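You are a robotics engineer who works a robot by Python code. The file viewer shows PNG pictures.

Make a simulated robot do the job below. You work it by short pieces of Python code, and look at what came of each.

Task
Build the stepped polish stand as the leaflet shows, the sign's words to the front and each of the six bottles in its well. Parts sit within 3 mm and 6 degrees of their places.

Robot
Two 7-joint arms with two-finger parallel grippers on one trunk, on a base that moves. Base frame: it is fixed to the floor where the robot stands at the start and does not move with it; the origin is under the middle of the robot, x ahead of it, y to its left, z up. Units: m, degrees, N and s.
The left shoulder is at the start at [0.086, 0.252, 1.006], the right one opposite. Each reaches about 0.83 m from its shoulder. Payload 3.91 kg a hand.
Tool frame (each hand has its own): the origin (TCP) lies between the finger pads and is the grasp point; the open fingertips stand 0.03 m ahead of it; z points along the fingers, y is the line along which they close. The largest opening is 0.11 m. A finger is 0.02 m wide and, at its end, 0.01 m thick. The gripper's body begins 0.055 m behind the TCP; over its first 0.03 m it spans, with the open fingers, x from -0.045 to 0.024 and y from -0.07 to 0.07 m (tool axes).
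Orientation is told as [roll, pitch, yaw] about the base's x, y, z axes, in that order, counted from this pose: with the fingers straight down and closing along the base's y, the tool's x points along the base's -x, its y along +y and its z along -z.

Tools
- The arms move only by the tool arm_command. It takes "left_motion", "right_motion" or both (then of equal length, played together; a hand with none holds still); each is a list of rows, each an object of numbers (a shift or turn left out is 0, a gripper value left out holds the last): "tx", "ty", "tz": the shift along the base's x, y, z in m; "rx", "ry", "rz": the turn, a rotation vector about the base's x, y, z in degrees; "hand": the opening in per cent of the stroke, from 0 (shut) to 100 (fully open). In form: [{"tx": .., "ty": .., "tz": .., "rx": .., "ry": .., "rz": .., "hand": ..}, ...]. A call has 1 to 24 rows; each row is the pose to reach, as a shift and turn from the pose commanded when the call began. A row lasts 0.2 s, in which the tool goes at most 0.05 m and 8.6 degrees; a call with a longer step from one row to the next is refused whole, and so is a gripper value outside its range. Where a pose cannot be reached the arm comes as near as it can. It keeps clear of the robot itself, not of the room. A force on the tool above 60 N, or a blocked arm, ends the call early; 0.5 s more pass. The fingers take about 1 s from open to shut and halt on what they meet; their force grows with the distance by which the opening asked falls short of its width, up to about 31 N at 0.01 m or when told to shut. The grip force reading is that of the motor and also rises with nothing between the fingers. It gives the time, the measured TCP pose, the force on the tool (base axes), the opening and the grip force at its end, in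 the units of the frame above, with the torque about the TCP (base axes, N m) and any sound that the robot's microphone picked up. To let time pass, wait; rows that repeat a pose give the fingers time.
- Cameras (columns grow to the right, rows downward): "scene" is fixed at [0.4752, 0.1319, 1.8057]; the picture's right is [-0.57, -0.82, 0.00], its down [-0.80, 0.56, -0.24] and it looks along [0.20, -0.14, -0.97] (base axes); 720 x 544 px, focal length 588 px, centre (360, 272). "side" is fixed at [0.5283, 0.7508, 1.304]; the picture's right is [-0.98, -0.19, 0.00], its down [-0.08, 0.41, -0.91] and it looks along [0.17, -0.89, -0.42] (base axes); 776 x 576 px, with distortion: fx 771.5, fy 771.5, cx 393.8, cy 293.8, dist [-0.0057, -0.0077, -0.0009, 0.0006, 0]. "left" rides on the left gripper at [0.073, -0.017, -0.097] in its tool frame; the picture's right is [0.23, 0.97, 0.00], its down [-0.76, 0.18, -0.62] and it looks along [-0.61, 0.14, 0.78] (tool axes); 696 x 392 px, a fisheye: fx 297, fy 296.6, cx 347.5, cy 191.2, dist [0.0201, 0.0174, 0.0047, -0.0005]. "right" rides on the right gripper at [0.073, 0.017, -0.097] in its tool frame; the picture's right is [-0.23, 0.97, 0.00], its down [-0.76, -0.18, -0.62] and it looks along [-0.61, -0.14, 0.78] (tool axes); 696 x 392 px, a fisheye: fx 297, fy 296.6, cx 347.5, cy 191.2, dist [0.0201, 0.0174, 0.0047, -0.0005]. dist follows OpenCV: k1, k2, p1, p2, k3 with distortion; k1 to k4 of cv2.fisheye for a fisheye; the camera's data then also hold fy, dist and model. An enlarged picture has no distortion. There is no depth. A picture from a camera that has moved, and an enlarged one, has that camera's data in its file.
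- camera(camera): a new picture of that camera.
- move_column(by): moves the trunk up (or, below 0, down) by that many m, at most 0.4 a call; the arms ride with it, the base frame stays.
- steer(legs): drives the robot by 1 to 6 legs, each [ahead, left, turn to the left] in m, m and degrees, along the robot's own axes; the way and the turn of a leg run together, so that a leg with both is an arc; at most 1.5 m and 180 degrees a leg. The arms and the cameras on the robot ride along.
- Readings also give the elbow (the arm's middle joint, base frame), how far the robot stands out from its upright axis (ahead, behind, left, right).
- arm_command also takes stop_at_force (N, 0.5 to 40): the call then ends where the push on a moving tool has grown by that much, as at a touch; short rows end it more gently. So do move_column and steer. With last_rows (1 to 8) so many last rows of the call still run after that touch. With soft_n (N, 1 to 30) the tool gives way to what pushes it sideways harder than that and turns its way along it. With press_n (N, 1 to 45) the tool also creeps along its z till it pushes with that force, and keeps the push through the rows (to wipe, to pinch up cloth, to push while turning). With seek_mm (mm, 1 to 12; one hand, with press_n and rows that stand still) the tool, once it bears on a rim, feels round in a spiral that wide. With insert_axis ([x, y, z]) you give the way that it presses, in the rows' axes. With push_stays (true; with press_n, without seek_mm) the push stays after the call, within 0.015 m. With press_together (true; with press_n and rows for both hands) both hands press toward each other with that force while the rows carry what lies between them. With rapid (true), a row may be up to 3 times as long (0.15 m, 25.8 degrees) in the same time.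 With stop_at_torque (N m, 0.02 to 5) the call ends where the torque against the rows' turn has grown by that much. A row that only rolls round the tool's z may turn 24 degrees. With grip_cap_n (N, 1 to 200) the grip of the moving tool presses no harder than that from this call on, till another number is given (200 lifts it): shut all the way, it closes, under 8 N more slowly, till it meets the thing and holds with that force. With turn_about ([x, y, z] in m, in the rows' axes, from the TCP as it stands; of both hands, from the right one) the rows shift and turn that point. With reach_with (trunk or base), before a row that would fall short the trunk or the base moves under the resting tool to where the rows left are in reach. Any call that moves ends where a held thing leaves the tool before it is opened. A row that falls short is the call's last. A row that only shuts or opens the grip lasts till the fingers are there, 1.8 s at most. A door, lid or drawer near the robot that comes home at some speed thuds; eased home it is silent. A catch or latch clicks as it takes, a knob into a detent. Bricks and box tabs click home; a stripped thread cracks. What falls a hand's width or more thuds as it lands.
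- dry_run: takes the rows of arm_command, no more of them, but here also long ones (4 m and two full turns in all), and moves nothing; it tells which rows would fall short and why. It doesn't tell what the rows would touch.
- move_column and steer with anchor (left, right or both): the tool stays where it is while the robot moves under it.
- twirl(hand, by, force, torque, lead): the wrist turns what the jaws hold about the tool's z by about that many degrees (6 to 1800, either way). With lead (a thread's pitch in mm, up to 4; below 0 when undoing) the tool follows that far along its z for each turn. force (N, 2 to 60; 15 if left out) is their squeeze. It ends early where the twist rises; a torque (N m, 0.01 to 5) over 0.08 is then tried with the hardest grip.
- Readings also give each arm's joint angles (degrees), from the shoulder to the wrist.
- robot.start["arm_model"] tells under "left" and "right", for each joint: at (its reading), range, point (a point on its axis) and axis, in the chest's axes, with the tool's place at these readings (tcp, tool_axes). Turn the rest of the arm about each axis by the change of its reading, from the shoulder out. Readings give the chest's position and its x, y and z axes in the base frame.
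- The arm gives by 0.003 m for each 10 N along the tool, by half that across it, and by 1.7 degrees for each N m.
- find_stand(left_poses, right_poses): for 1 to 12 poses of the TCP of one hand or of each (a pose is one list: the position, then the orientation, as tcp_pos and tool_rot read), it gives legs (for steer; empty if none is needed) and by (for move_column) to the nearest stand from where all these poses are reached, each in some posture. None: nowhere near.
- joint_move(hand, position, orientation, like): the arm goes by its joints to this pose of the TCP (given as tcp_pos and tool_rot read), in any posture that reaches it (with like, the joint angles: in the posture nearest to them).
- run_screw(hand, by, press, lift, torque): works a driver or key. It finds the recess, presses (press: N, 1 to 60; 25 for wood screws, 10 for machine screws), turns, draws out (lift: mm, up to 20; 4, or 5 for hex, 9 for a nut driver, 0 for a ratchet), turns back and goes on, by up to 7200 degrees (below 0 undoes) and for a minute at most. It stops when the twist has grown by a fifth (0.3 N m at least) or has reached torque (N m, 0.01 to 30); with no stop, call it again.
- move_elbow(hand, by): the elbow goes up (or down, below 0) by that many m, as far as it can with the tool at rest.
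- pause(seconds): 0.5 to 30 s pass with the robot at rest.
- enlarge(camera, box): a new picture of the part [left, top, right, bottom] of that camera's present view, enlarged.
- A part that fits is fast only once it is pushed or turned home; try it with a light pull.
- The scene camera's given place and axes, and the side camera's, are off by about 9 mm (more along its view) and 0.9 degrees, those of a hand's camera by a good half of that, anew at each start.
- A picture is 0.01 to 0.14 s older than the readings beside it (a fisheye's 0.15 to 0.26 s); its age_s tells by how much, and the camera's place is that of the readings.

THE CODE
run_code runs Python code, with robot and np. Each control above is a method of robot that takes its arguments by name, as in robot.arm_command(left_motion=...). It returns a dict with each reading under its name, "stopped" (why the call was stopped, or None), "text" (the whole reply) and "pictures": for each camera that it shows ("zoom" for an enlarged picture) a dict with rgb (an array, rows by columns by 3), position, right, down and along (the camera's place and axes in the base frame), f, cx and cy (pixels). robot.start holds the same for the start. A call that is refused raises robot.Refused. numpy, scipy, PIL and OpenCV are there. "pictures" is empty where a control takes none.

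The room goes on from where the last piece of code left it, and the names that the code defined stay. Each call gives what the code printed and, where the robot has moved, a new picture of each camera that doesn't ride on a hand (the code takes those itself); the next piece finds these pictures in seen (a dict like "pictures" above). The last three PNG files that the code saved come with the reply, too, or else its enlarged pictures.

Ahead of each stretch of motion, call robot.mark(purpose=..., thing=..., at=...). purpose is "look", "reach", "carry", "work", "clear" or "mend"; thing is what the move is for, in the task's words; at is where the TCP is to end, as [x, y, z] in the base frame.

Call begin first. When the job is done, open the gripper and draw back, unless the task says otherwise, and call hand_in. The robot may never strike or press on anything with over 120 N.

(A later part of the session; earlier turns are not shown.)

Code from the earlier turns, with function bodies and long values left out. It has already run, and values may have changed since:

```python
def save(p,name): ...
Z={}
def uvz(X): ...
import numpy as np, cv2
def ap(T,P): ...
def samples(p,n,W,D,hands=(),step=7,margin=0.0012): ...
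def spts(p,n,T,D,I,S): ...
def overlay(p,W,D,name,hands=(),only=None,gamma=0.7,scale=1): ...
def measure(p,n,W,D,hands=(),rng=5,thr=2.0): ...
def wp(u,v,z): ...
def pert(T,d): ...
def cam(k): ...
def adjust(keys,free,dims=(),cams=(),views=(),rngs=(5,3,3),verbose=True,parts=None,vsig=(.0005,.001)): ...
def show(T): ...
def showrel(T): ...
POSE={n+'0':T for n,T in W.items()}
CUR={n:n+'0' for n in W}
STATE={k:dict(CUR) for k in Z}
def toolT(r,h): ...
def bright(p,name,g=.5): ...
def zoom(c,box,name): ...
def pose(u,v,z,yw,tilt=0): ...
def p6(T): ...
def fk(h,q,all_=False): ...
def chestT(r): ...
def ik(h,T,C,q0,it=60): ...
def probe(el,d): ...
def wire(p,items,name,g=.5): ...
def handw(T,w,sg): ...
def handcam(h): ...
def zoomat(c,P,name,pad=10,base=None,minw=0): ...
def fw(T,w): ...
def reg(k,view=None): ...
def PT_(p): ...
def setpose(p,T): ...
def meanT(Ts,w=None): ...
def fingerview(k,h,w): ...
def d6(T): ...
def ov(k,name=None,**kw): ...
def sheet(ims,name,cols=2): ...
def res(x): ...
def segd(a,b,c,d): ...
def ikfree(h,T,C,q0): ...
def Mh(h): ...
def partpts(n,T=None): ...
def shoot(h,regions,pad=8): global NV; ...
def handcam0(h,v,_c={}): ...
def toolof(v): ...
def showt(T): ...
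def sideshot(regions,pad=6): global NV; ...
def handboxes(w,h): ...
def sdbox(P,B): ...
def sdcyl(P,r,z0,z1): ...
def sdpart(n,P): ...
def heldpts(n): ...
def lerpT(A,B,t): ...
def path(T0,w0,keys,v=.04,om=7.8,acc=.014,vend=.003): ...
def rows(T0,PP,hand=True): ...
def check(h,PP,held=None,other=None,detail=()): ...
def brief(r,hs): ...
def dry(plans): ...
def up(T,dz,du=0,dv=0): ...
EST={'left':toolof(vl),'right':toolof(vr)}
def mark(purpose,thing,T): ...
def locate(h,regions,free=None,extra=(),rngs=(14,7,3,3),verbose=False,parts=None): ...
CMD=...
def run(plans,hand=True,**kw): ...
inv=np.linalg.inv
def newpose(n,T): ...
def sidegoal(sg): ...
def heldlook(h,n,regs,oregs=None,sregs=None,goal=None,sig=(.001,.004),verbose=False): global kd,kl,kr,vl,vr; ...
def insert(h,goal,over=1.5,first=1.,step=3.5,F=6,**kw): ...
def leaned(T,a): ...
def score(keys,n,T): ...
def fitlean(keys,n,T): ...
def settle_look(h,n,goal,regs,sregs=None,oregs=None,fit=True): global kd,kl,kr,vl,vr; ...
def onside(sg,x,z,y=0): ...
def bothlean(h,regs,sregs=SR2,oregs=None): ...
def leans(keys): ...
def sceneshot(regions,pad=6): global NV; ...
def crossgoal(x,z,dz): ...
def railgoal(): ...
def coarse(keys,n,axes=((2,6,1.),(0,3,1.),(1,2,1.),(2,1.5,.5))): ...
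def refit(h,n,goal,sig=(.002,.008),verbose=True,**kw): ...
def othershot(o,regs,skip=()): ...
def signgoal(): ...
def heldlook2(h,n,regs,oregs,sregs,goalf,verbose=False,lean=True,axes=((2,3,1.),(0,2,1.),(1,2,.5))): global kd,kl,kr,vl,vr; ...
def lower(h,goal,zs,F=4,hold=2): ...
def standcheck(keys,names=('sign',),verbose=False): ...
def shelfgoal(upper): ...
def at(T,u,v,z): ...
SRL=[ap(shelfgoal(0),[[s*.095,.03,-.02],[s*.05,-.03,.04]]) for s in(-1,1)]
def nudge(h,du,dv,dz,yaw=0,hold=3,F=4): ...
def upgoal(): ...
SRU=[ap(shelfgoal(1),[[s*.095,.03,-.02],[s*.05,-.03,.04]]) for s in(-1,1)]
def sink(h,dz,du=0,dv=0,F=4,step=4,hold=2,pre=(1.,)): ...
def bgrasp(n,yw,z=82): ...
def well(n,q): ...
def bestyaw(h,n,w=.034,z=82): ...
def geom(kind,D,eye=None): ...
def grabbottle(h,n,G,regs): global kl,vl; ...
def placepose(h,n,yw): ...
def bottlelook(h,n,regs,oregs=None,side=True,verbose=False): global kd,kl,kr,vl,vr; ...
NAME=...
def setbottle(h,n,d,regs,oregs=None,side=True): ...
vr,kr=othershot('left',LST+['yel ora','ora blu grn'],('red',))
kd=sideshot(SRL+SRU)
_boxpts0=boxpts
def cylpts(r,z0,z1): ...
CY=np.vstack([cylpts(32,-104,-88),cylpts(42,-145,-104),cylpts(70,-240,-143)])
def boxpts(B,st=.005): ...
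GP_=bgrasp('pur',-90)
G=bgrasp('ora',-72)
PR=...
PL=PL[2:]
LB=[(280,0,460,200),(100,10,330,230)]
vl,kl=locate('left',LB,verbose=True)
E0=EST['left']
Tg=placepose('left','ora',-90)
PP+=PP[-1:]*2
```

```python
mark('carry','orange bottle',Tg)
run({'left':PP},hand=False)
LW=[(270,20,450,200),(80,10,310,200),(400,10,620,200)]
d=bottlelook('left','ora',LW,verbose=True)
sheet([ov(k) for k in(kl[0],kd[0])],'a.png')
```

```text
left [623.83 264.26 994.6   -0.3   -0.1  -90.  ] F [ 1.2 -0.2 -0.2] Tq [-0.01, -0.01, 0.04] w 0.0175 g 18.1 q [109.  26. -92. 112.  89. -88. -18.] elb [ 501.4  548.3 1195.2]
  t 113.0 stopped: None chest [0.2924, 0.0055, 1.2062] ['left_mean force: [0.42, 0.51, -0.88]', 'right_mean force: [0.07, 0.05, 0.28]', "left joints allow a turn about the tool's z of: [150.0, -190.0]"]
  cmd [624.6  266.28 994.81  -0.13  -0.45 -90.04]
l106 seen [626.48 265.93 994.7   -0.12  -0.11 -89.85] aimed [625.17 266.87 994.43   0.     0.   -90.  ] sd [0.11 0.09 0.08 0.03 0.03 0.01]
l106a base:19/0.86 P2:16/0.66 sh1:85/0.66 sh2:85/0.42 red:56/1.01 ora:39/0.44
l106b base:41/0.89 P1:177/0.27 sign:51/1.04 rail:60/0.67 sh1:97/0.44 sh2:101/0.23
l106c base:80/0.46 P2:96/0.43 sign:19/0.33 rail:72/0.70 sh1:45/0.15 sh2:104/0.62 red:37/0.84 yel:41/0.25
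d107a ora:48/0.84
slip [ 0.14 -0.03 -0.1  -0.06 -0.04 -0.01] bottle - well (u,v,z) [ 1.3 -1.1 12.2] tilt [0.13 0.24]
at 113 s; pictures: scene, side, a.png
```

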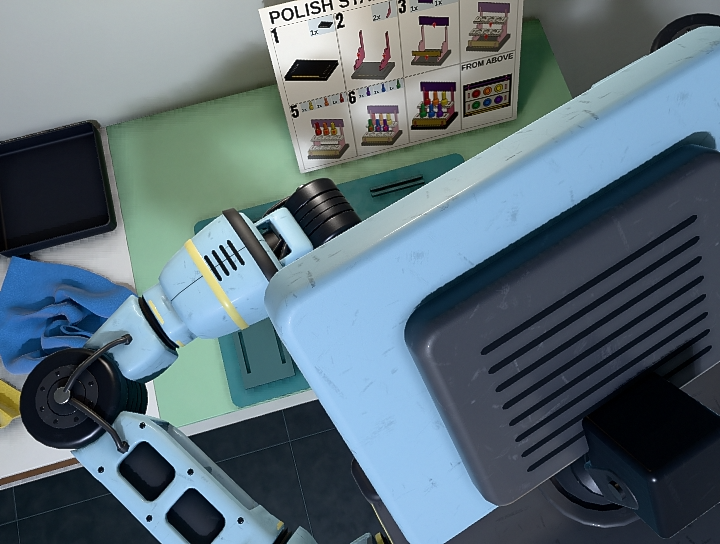

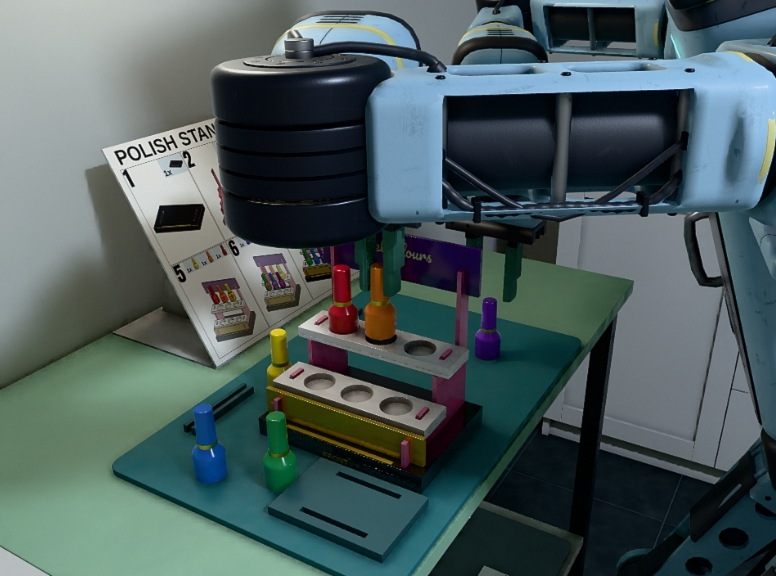

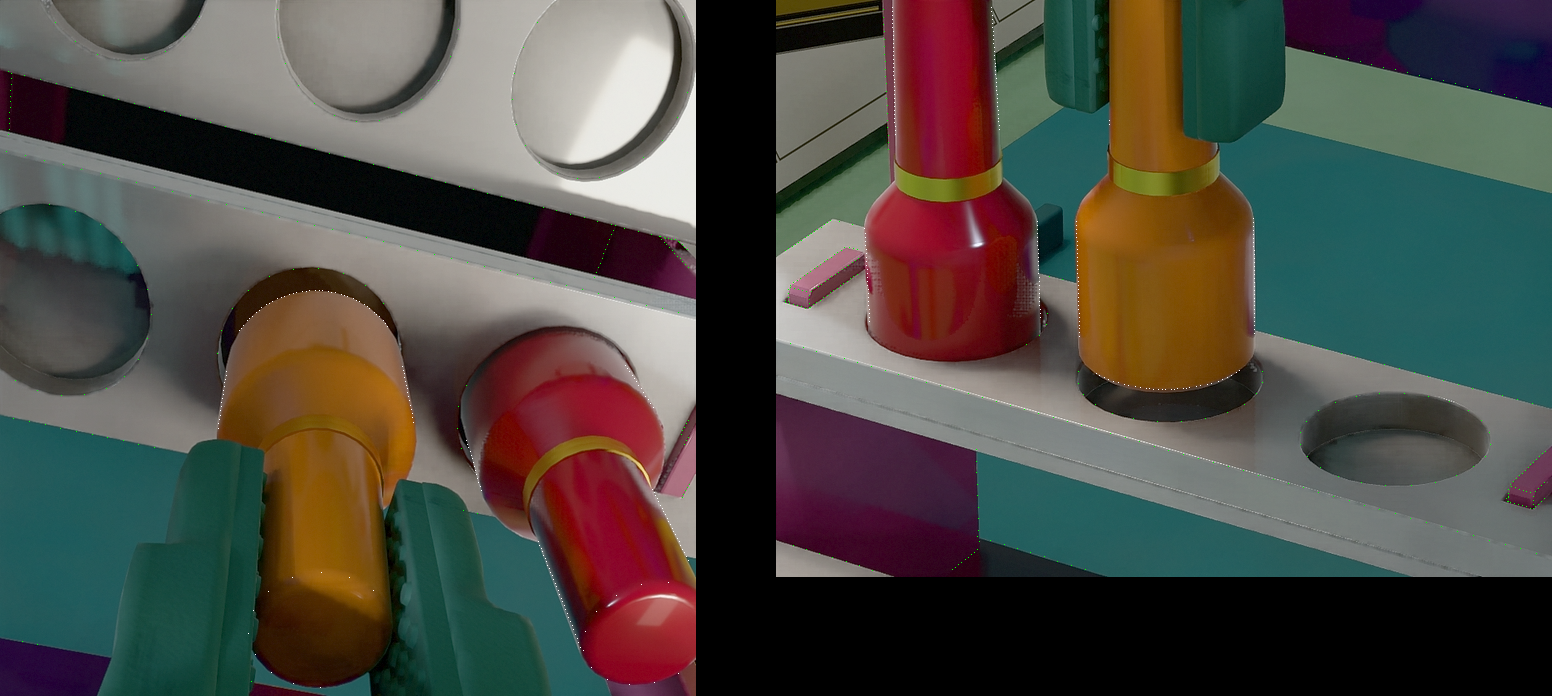

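```python
ok=setbottle('left','ora',d*[.85,.9,1],LW);print(ok)
if ok:
    vl,kl=locate('left',LW,parts=[a for a in CUR if a!='ora']);kd=sideshot(SRL+SRU);standcheck(kd+kl,('sign','sh2','sh1','red','ora'))
    E0=EST['left'];G=bgrasp('yel',-140,85)
    PP=path(E0,.029,[(up(E0,56,0,3),None,.02),(at(lerpT(E0,G,.3),680,305,1040),.031,.03),(up(G,138,8,14),None,.03),(up(G,75,2,3),None,.02),(up(G,32),.031,0)],v=.034,vend=.002);PP+=PP[-1:]
    check('left',PP,detail=['hand-sign','hand-red','hand-sh1','hand-ora']);dry({'left':PP+[(G,0)]})
```

```text
left [623.07 267.28 982.6   -0.2   -0.1  -90.  ] F [-0.1  0.3 -0.1] Tq [0.02, 0.01, 0.02] w 0.0175 g 18.7 q [108.  26. -93. 113.  87. -87. -18.] elb [ 499.   547.8 1189.1]
  t 115.1 stopped: stopped in row 8 (left hand): the force on the tool changed by as much as was asked; the commanded pose now lies on the row's line, as far along as the tool got chest [0.2924, 0.0055, 1.2062] ["left joints allow a turn about the tool's z of: [150.0, -190.0]", "stopped in row 8 (left hand): the force on the tool changed by as much as was asked; the commanded pose now lies on the row's line, as far along as the tool got"]
  cmd [623.6  267.17 982.51  -0.13  -0.45 -90.04]
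l108 seen [624.55 267.91 982.81  -0.14  -0.01 -89.86] aimed [625.46 266.81 982.6   -0.11  -0.11 -89.85] sd [0.11 0.09 0.08 0.03 0.03 0.02]
slip [-0.08  0.4   0.14  0.19 -0.09  0.  ] bottle - well (u,v,z) [-0.8  1.4  0.4] tilt [ 0.07 -0.05]
False
at 115 s; pictures: scene, side, 595_zoom.png, 596_zoom.png, 597_zoom.png
```

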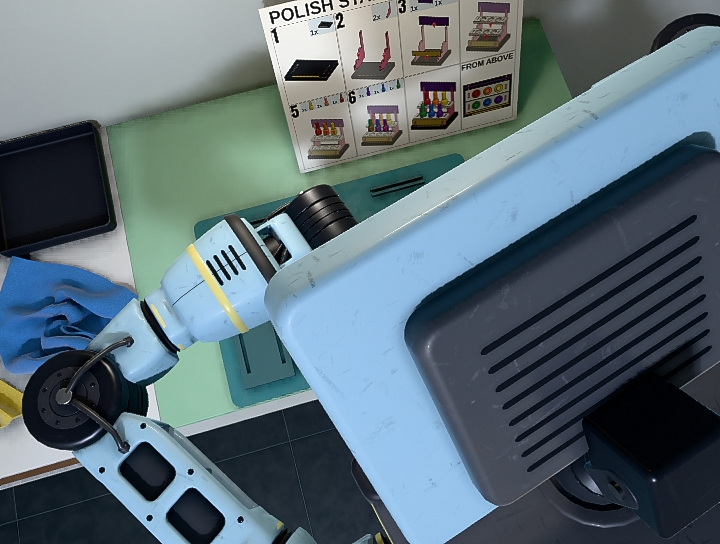

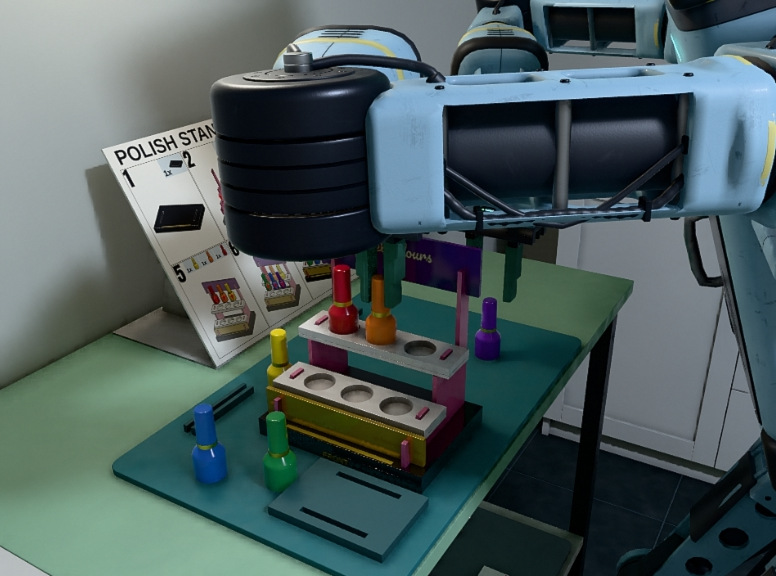

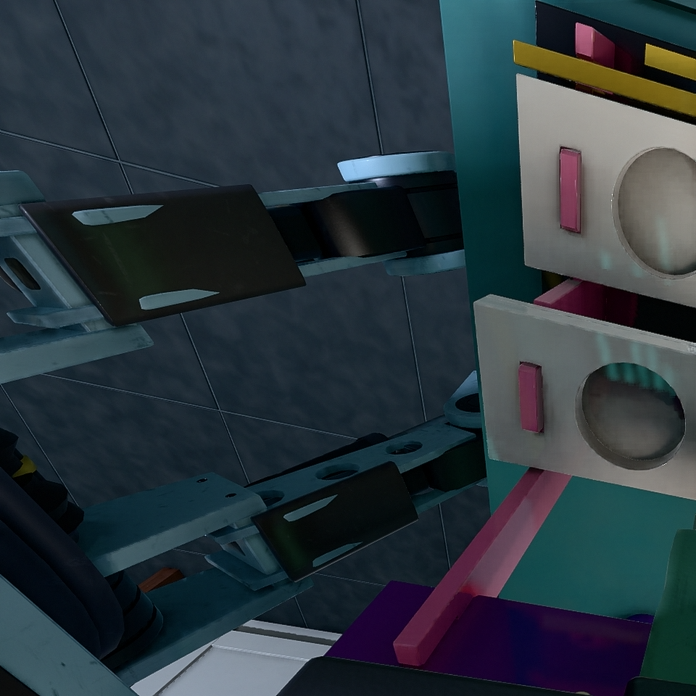

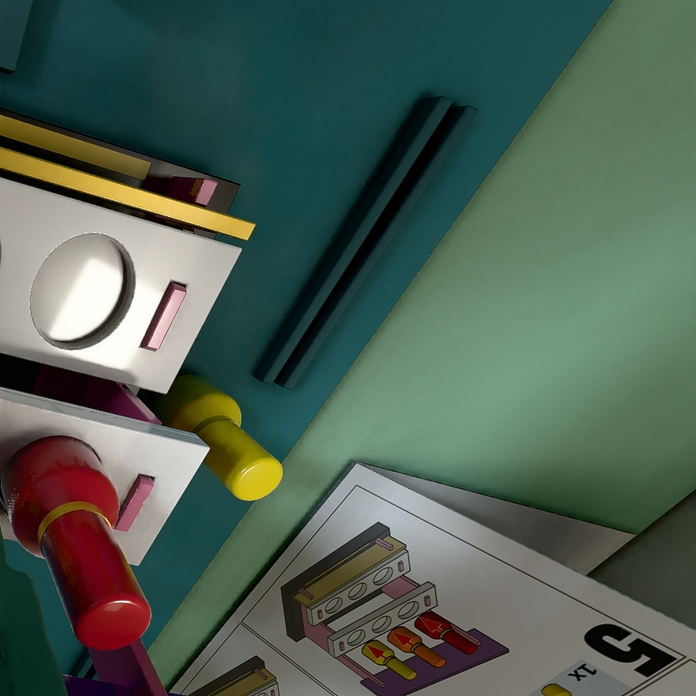

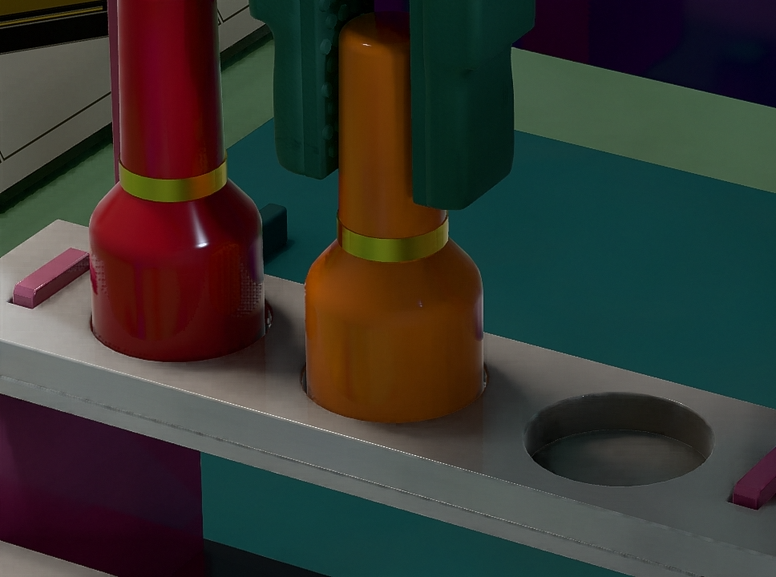

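```python
def letgo(h,n):
    E=EST[h];mark('clear',NAME[n],up(E,60));run({h:[(E,.0155),(E,.021),(E,.029)]})
letgo('left','ora')
OFF={'left':np.array([1.1,.6]),'right':np.array([.5,.6])}
def setbottle(h,n,d,regs,oregs=None,side=True):
    resid=uvz(EST[h][:3,3]-CMD[h][:3,3])[:2]-OFF[h];c=-(d[:2]-(.7 if h=='left' else .4)*resid);print('correction',c)
    r=sink(h,d[2]-.1,c[0],c[1],F=3,hold=1,pre=(1.,) if np.hypot(d[0],d[1])<1 else (.5,1.5))
    d=bottlelook(h,n,regs,oregs,side)
    if d[2]<1.8 and np.hypot(d[0],d[1])<2: letgo(h,n);return True
    return False
vl,kl=locate('left',LW,parts=[a for a in CUR if a!='ora']);kd=sideshot(SRL+SRU);standcheck(kd+kl,('sign','sh2','sh1','red','ora'))
E0=EST['left'];G=bgrasp('yel',-140,85)
PP=path(E0,.029,[(up(E0,56,0,3),None,.02),(at(lerpT(E0,G,.3),680,305,1040),.031,.03),(up(G,138,8,14),None,.03),(up(G,75,2,3),None,.02),(up(G,32),.031,0)],v=.034,vend=.002);PP+=PP[-1:]
check('left',PP+[(up(G,16),.03),(G,.028)],detail=['hand-sign','hand-red','hand-sh1','hand-ora']);dry({'left':PP+[(G,0)]})
save(Z[vl],'a.png')
```

```text
left [622.98 267.24 982.5   -0.2   -0.1  -90.  ] F [-0.3  0.5 -0.3] Tq [0.0, 0.02, 0.04] w 0.0288 g 0.1 q [108.  26. -93. 113.  87. -87. -18.] elb [ 499.   547.8 1189.1]
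  t 116.2 stopped: None chest [0.2924, 0.0055, 1.2062] ['left_mean force: [-0.02, 0.06, 0.23]', 'right_mean force: [0.02, -0.03, 0.34]', "left joints allow a turn about the tool's z of: [150.0, -190.0]"]
  cmd [623.6  267.17 982.6   -0.13  -0.45 -90.04]
l110 seen [624.33 267.97 982.81  -0.1   -0.05 -89.88] aimed [624.55 267.89 982.79  -0.14  -0.   -89.87] sd [0.13 0.09 0.08 0.03 0.03 0.02]
P1 [ 0.29 -0.24  0.12  0.02  0.08  0.15] P2 [-0.36 -0.16  0.07  0.16 -0.07  0.17]
  sign in base [ -0.11 -56.96 137.94  -0.16  -0.     0.46]
  sh2 in base [-0.5  28.88 39.71  0.05 -0.01  0.4 ]
  sh1 in base [   0.18  -21.93   81.72    0.06    0.19 -179.56]
  red in base [ 47.35 -20.97  74.41  -0.06   0.75 -69.99]
  ora in base [ -0.68 -20.16  74.58   0.44   0.17   2.43]
left 17 rows; ik -0.0@17.0 hand-yel 4.0@17.0 hand-ora 4.2@0.5 hand-red 9.4@1.0 hand-sign 11.5@16.0 hand-sh1 12.9@17.0 arm-sign 16.0@17.0 hand-sh2 18.6@16.5 hand-P2 18.8@17.0 | q [101.  12. -98.  73.  85. -78. -93.]
hand-sign [20, 20, 21, 24, 26, 30, 37, 43, 46, 48, 46, 45, 44, 44, 46, 49, 51, 55, 51, 37, 23, 15, 14, 13, 12, 12, 12, 11, 11, 11, 11, 11, 12, 12]
hand-sh1 [47, 50, 59, 69, 84, 98, 99, 101, 100, 100, 99, 98, 97, 96, 95, 94, 90, 87, 72, 59, 44, 29, 21, 18, 17, 15, 14, 14, 14, 14, 13, 14, 14, 13]
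hand-red [9, 9, 12, 14, 15, 27, 28, 29, 30, 34, 34, 35, 37, 40, 44, 50, 55, 61, 61, 60, 55, 44, 35, 27, 25, 24, 24, 24, 24, 24, 24, 24, 23, 19]
hand-ora [4, 4, 4, 4, 12, 26, 28, 31, 35, 43, 50, 58, 65, 72, 80, 89, 96, 105, 104, 103, 91, 82, 77, 74, 73, 72, 72, 72, 72, 72, 72, 70, 68, 66]
dry: every row is in reach
at 116 s; pictures: scene, side, a.png
```

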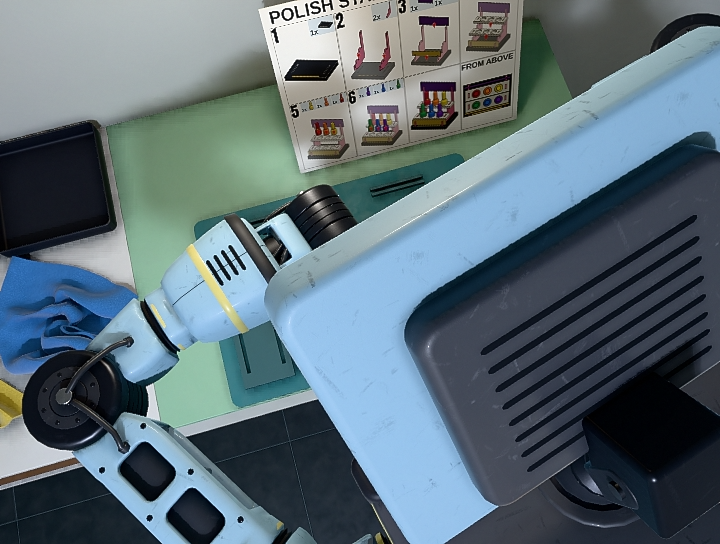

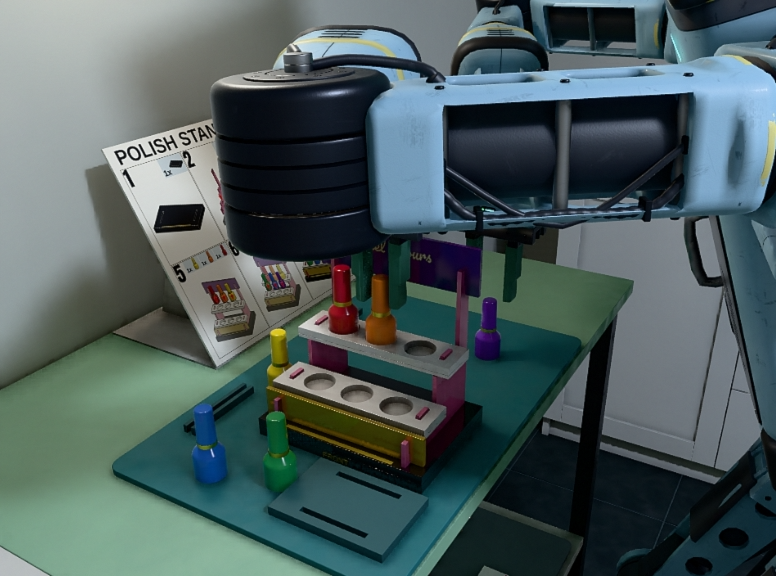

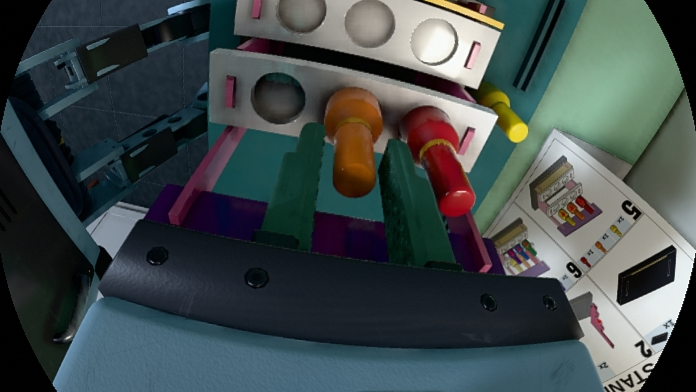

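```python
mark('reach','yellow bottle',G)
run({'left':PP})
LB=[(280,0,460,200),(100,10,330,260)]
vl,kl=locate('left',LB,verbose=True)
print('tool in grasp',showrel(inv(G)@EST['left']))
kd=sideshot([ap(G,[[0,0,.03],[0,0,-.2],[-.06,0,-.1]])]);ks=sceneshot([(270,150,390,240)])
sheet([ov(k) for k in kl],'a.png');bright(Z[ks[0]],'b.png',.7)
```

```text
left [ 759.1   275.09  922.9     0.1    -0.2  -139.9 ] F [0.1 0.5 0.9] Tq [0.02, 0.0, -0.02] w 0.0318 g 0.1 q [102.  14. -94.  76.  84. -83. -92.] elb [ 530.4  481.7 1152.9]
  t 119.3 stopped: None chest [0.2925, 0.0055, 1.2059] ["left joints allow a turn about the tool's z of: [80.0, -280.0]"]
  cmd [ 757.79  275.66  923.01   -0.03   -0.4  -140.15]
l112a base:57/1.02 P2:27/0.87 sh2:13/0.41 yel:59/0.55
l112b base:197/0.47 P1:28/0.60 P2:95/0.52 rail:210/0.36 sh1:23/0.29 sh2:199/0.36 grn:54/0.57
l112 seen [ 760.52  276.58  923.64   -0.02   -0.18 -139.9 ] aimed [ 758.52  276.45  923.22    0.      0.   -140.  ] sd [0.13 0.17 0.14 0.05 0.04 0.03]
tool in grasp [  1.62   1.2  -32.43   0.02  -0.18  -0.1 ]
at 119 s; pictures: scene, side, a.png, b.png
```

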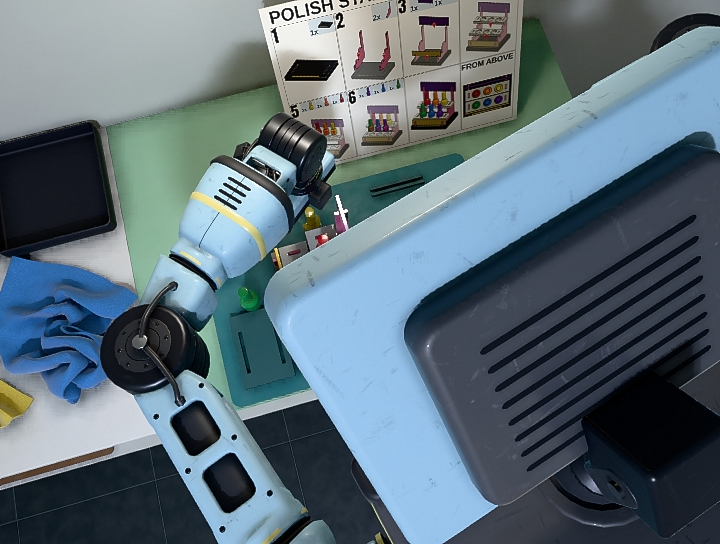

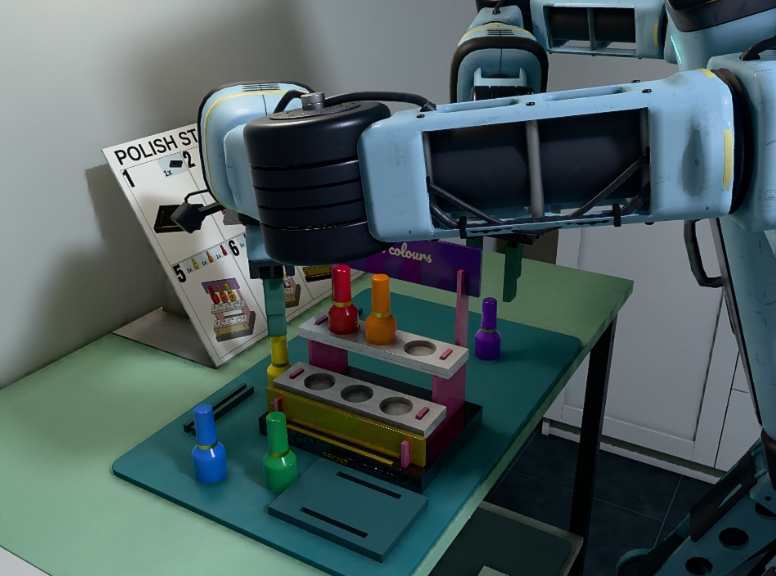

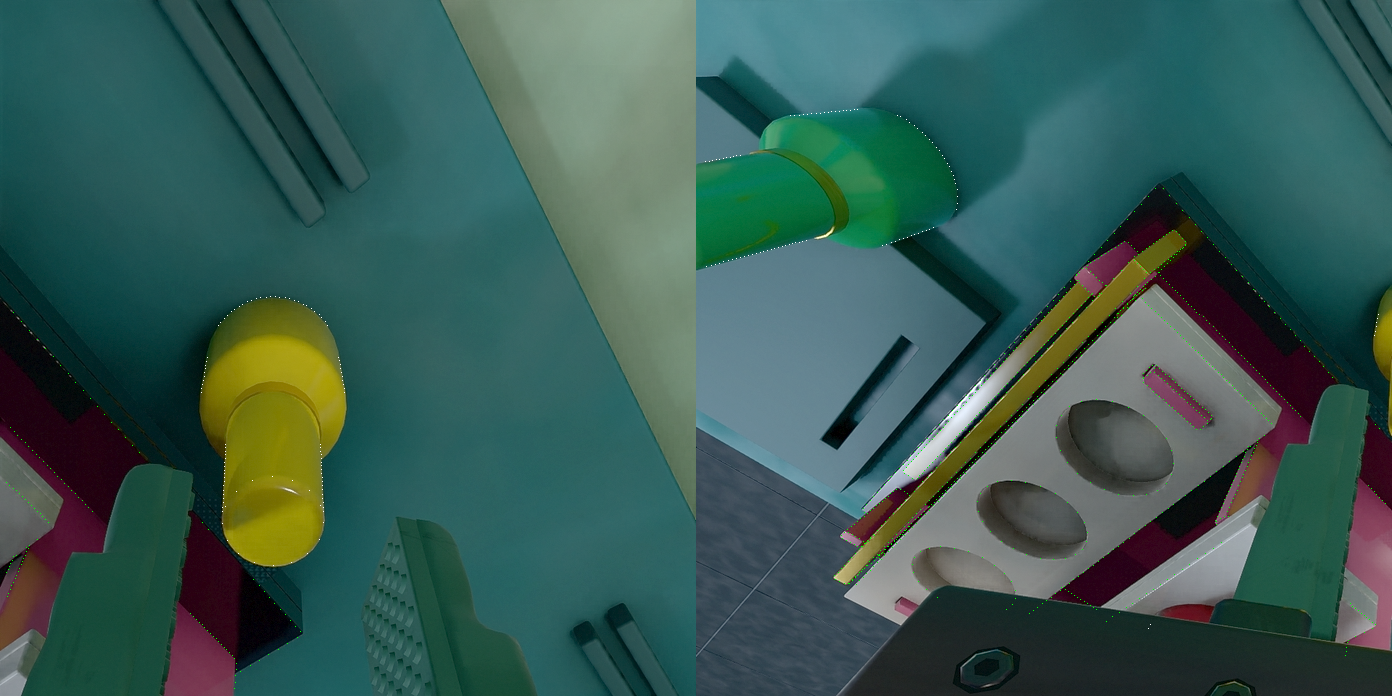

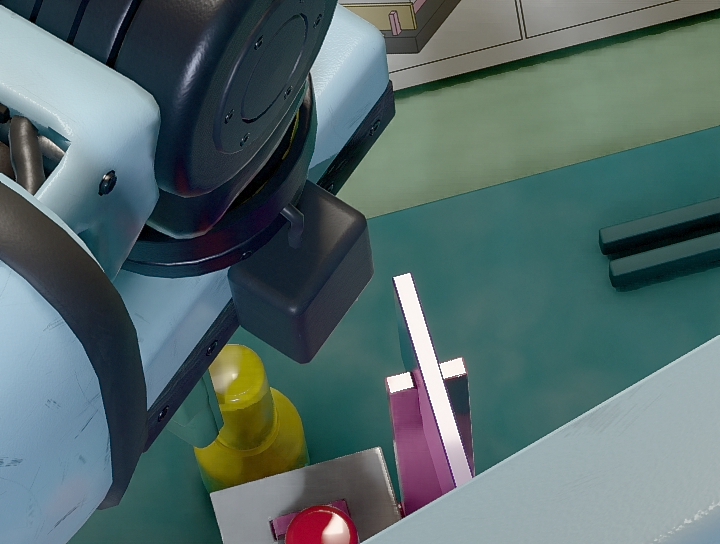

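```python
EST['left']=up(EST['left'],0,-.5)
grabbottle('left','yel',G,LB)
E0=EST['left'];Tg=placepose('left','yel',-90);print(showt(Tg))
PP=path(E0,0,[(up(E0,24),None,.014),(up(E0,112,6,50),None,.03),(up(Tg,34,0,62),None,.03),(up(Tg,32),None,.014),(up(Tg,12),None,0)],v=.03,acc=.012,vend=.002);PP+=PP[-1:]*2
check('left',PP,'yel',detail=['held-sh1','held-sh2','held-red','held-ora','hand-red','hand-sign']);dry({'left':PP})
ov(kl[0],'a.png')
```

```text
left [ 757.26  276.66  891.5    -0.1     0.   -140.4 ] F [0.1 0.3 0.4] Tq [-0.01, 0.0, 0.02] w 0.0176 g 19.7 q [ 99.  13. -95.  74.  82. -81. -93.] elb [ 531.6  476.5 1135.4]
  t 120.9 stopped: None chest [0.2926, 0.0055, 1.2058] ["left joints allow a turn about the tool's z of: [80.0, -270.0]"]
  cmd [ 756.28  275.53  890.58   -0.01   -0.22 -140.26]
l115 seen [ 759.21  276.49  890.97   -0.26    0.11 -140.38] aimed [ 758.52  276.45  891.22    0.      0.   -140.  ] sd [0.12 0.17 0.16 0.06 0.04 0.04]
bottle in tool [-1.06  0.02 84.73] axis [ 0.13 -0.25] moved [-0.31 -0.16  0.03  0.    0.02 -0.  ]
[578.06 267.8  985.76   0.     0.   -90.  ]
left 18 rows; ik -0.0@18.0 held-mat 2.1@0.5 held-sh1 4.3@16.0 held-P1 11.7@16.0 hand-sign 11.9@1.0 held-ora 14.0@14.5 hand-ora 14.7@18.0 held-h2 14.7@1.5 hand-P1 16.0@18.0 held-base 17.0@1.0 held-sign 17.8@14.0 hand-sh1 17.9@0.5 hand-P2 19.3@1.0 arm-sign 20.2@1.0 hand-red 20.8@0.5 hand-sh2 23.9@0.5 held-sh2 27.1@3.0 held-red 27.7@8.5 held-P2 32.8@7.0 | q [116.  29. -99. 123.  92. -82. -12.]
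hand-sign [12, 12, 12, 13, 17, 22, 27, 32, 40, 50, 54, 60, 60, 61, 62, 63, 64, 66, 67, 69, 71, 73, 70, 67, 55, 41, 32, 24, 23, 21, 21, 20, 20, 20, 20, 20]
hand-red [21, 22, 24, 25, 26, 32, 42, 54, 66, 78, 75, 70, 61, 53, 45, 39, 35, 35, 38, 44, 53, 62, 67, 73, 69, 67, 66, 65, 63, 62, 62, 62, 62, 62, 62, 62]
held-sh1 [32, 32, 31, 31, 32, 27, 28, 30, 32, 36, 30, 28, 24, 24, 25, 26, 27, 28, 29, 30, 31, 32, 29, 27, 25, 25, 21, 17, 12, 6, 5, 4, 4, 4, 4, 4]
held-sh2 [31, 30, 29, 29, 27, 27, 28, 31, 38, 47, 49, 54, 55, 56, 57, 59, 60, 61, 62, 64, 65, 66, 67, 68, 67, 67, 63, 60, 55, 49, 49, 48, 48, 48, 48, 48]
held-red [62, 61, 60, 60, 61, 59, 61, 64, 67, 70, 63, 57, 48, 39, 33, 29, 28, 29, 34, 41, 50, 60, 65, 71, 66, 64, 63, 62, 62, 62, 62, 62, 62, 62, 62, 62]
held-ora [109, 108, 108, 108, 106, 106, 107, 110, 111, 113, 105, 97, 85, 74, 63, 52, 43, 36, 30, 28, 28, 31, 29, 31, 22, 17, 15, 14, 14, 14, 14, 14, 14, 14, 14, 14]
dry: every row is in reach
at 121 s; pictures: scene, side, a.png
```

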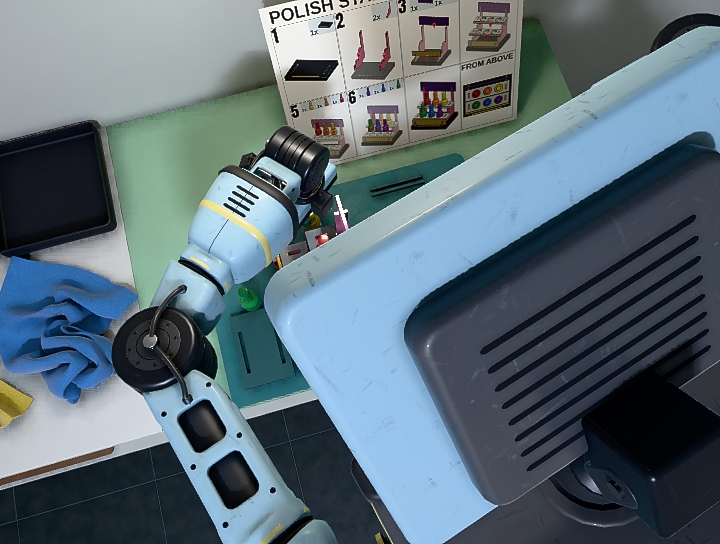

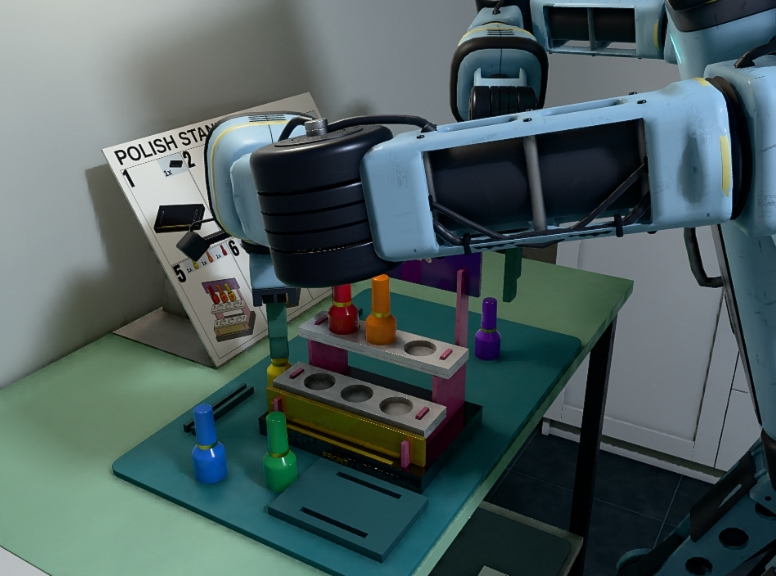

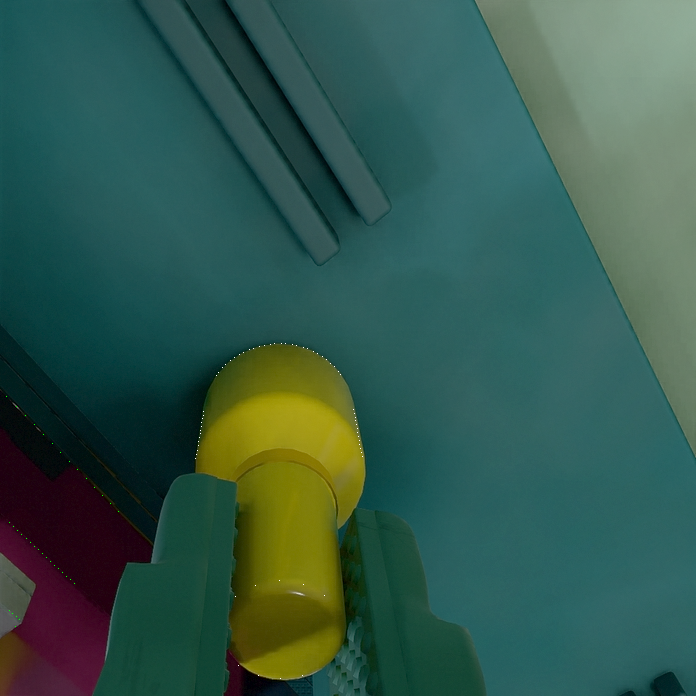

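```python
def comp(h,T):
    o=uvz(EST[h][:3,3]-CMD[h][:3,3])[:2]-OFF[h];return up(T,0,o[0],o[1])
Ta=comp('left',Tg)
PP=path(E0,0,[(up(E0,24),None,.014),(up(E0,112,6,50),None,.03),(up(Ta,34,0,62),None,.03),(up(Ta,32),None,.014),(up(Ta,12),None,0)],v=.03,acc=.012,vend=.002);PP+=PP[-1:]*2
mark('carry','yellow bottle',Tg)
run({'left':PP},hand=False)
d=bottlelook('left','yel',LW)
sheet([ov(k) for k in(kl[0],kd[0])],'a.png')
```

```text
left [576.14 268.11 997.6    0.2    0.   -89.9 ] F [ 0.  -0.4  0. ] Tq [-0.02, -0.03, -0.01] w 0.0176 g 19.6 q [109.  29. -91. 123.  88. -89. -11.] elb [ 486.3  562.4 1192.2]
  t 124.7 stopped: None chest [0.2934, 0.0057, 1.2073] ['left_mean force: [0.63, 0.48, -0.58]', 'right_mean force: [0.29, -0.28, 0.2]', "left joints allow a turn about the tool's z of: [160.0, -180.0]"]
  cmd [576.93 267.24 997.37   0.25  -0.33 -89.88]
l116 seen [577.44 267.79 998.31   0.18   0.15 -89.8 ] aimed [579.86 268.2  997.76   0.     0.   -90.  ] sd [0.12 0.11 0.09 0.03 0.03 0.02]
slip [-0.05  0.03  0.04  0.27  0.15 -0.  ] bottle - well (u,v,z) [-0.4  0.1 12.6] tilt [-0.14  0.  ]
at 125 s; pictures: scene, side, a.png
```

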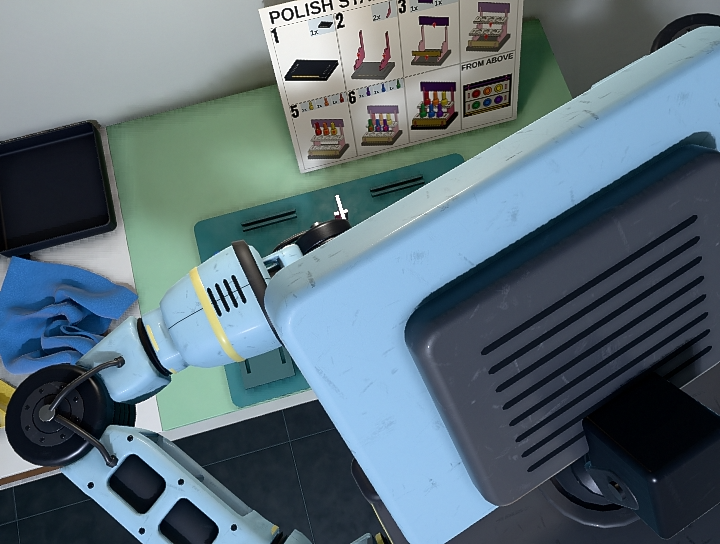

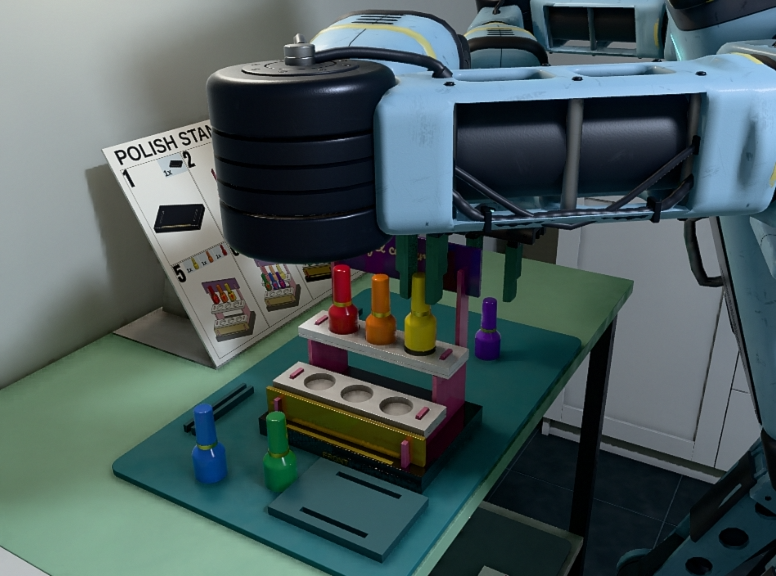

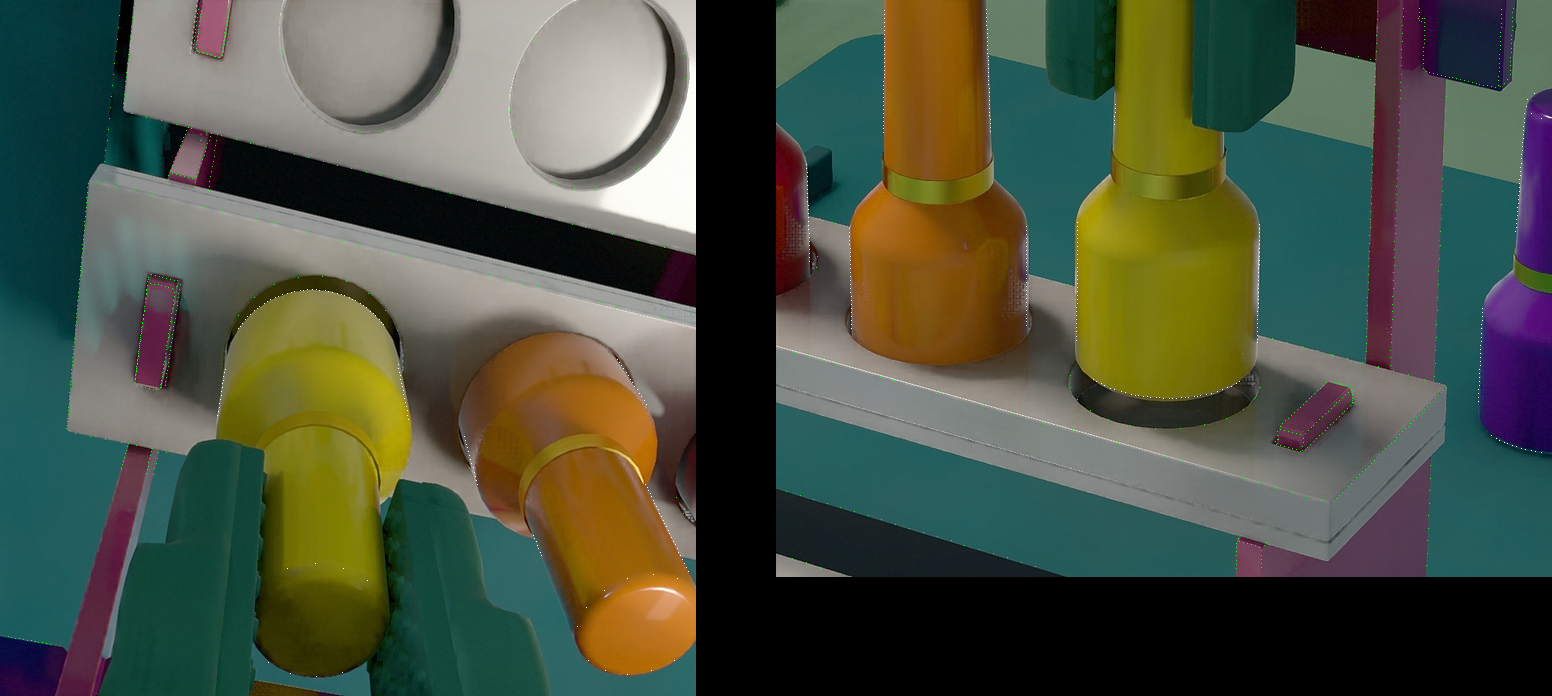

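```python
ok=setbottle('left','yel',d,LW);print(ok)
def findloose(names):
    kd=sideshot([' '.join(names)] if len(names)<3 else names);fr={};old={b:CUR[b] for b in names}
    for b in names:
        i=newpose(b,POSE[CUR[b]]);fr[i]=[.001,.001,.0001,1e-5,1e-5,1e-5]
        for k in kd: STATE[k][b]=i
    adjust(kd,fr,rngs=(6,3));print({b:uvz(POSE[CUR[b]][:3,3]-POSE[old[b]][:3,3]) for b in names});CUR.update(old)
if ok:
    vl,kl=locate('left',LW,parts=[a for a in CUR if a!='yel']);kd=sideshot(SRL+SRU);standcheck(kd+kl,('sign','sh2','sh1','red','ora','yel'));findloose(['grn','blu'])
    E0=EST['left'];G=bgrasp('grn',-90,84)
    PP=path(E0,.029,[(up(E0,48,0,3),None,.02),(at(E0,600,345,1020),.034,.04),(up(G,80),None,.03),(up(G,33),.034,0)],v=.034,vend=.002);PP+=PP[-1:]
    check('left',PP,detail=['hand-yel','hand-ora']);dry({'left':PP})
```

```text
correction [-0.02 -0.17]
  left [575.93 267.82 985.3    0.2    0.   -89.9 ] F [-0.7  0.2  1.2] Tq [0.01, -0.02, 0.0] w 0.0176 g 20.3 q [108.  29. -92. 123.  86. -88. -11.] elb [ 485.   561.7 1186.5]
  t 126.3 stopped: None chest [0.2933, 0.0056, 1.2073] ["left joints allow a turn about the tool's z of: [160.0, -180.0]"]
  cmd [576.91 267.07 984.87   0.25  -0.33 -89.88]
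l118 seen [577.41 267.91 985.94   0.17   0.18 -89.83] aimed [577.4  267.56 985.78   0.19   0.17 -89.79] sd [0.12 0.11 0.09 0.03 0.03 0.02]
slip [ 0.38 -0.07  0.18  0.07 -0.15  0.  ] bottle - well (u,v,z) [-0.3  0.7  0.4] tilt [-0.11 -0.2 ]
  left [575.39 266.35 984.1    0.2    0.1  -89.9 ] F [ 0.5 -0.8 -1. ] Tq [-0.02, 0.01, -0.02] w 0.0287 g 0.1 q [108.  29. -92. 123.  86. -88. -11.] elb [ 486.2  562.5 1187. ]
  t 127.3 stopped: None chest [0.2934, 0.0056, 1.2073] ['left_mean force: [0.05, 0.1, 0.65]', 'right_mean force: [-0.16, -0.15, 0.38]', "left joints allow a turn about the tool's z of: [160.0, -180.0]"]
  cmd [576.91 267.07 984.87   0.25  -0.33 -89.88]
True
l120 seen [577.3  267.95 984.88   0.1    0.23 -89.83] aimed [577.41 267.86 985.91   0.17   0.21 -89.83] sd [0.13 0.11 0.1  0.03 0.03 0.02]
P1 [ 0.27 -0.21  0.1   0.03  0.07  0.14] P2 [-0.46 -0.22  0.12  0.19 -0.07  0.17]
  sign in base [ -0.33 -57.23 137.55  -0.1    0.08   0.47]
  sh2 in base [-0.51 28.93 39.75  0.06  0.01  0.4 ]
  sh1 in base [   0.21  -21.95   81.69    0.08    0.05 -179.58]
  red in base [ 47.68 -21.47  73.86  -0.04   0.75 -69.99]
  ora in base [ -0.58 -20.46  74.63   0.36   0.08   2.43]
  yel in base [-47.64 -20.89  74.51   0.86  -0.18  70.49]
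d122a blu:96/0.37 grn:89/0.32
{'grn': array([-0.1,  0.1, -0. ]), 'blu': array([-0.1, -0. ,  0. ])}
left 12 rows; ik -0.0@12.0 hand-yel 4.0@0.5 hand-ora 7.8@0.5 hand-grn 10.6@11.0 hand-P1 15.6@0.5 hand-sign 20.0@0.5 | q [104.  43. -98. 105.  83. -80. -42.]
hand-yel [4, 4, 4, 4, 10, 20, 24, 34, 47, 60, 72, 85, 93, 98, 100, 105, 104, 104, 103, 103, 103, 103, 103, 103]
hand-ora [8, 8, 12, 12, 13, 21, 24, 34, 46, 59, 72, 84, 90, 92, 92, 94, 92, 91, 91, 90, 90, 90, 90, 90]
dry: every row is in reach
at 127 s; pictures: scene, side, 649_zoom.png, 650_zoom.png, 651_zoom.png
```

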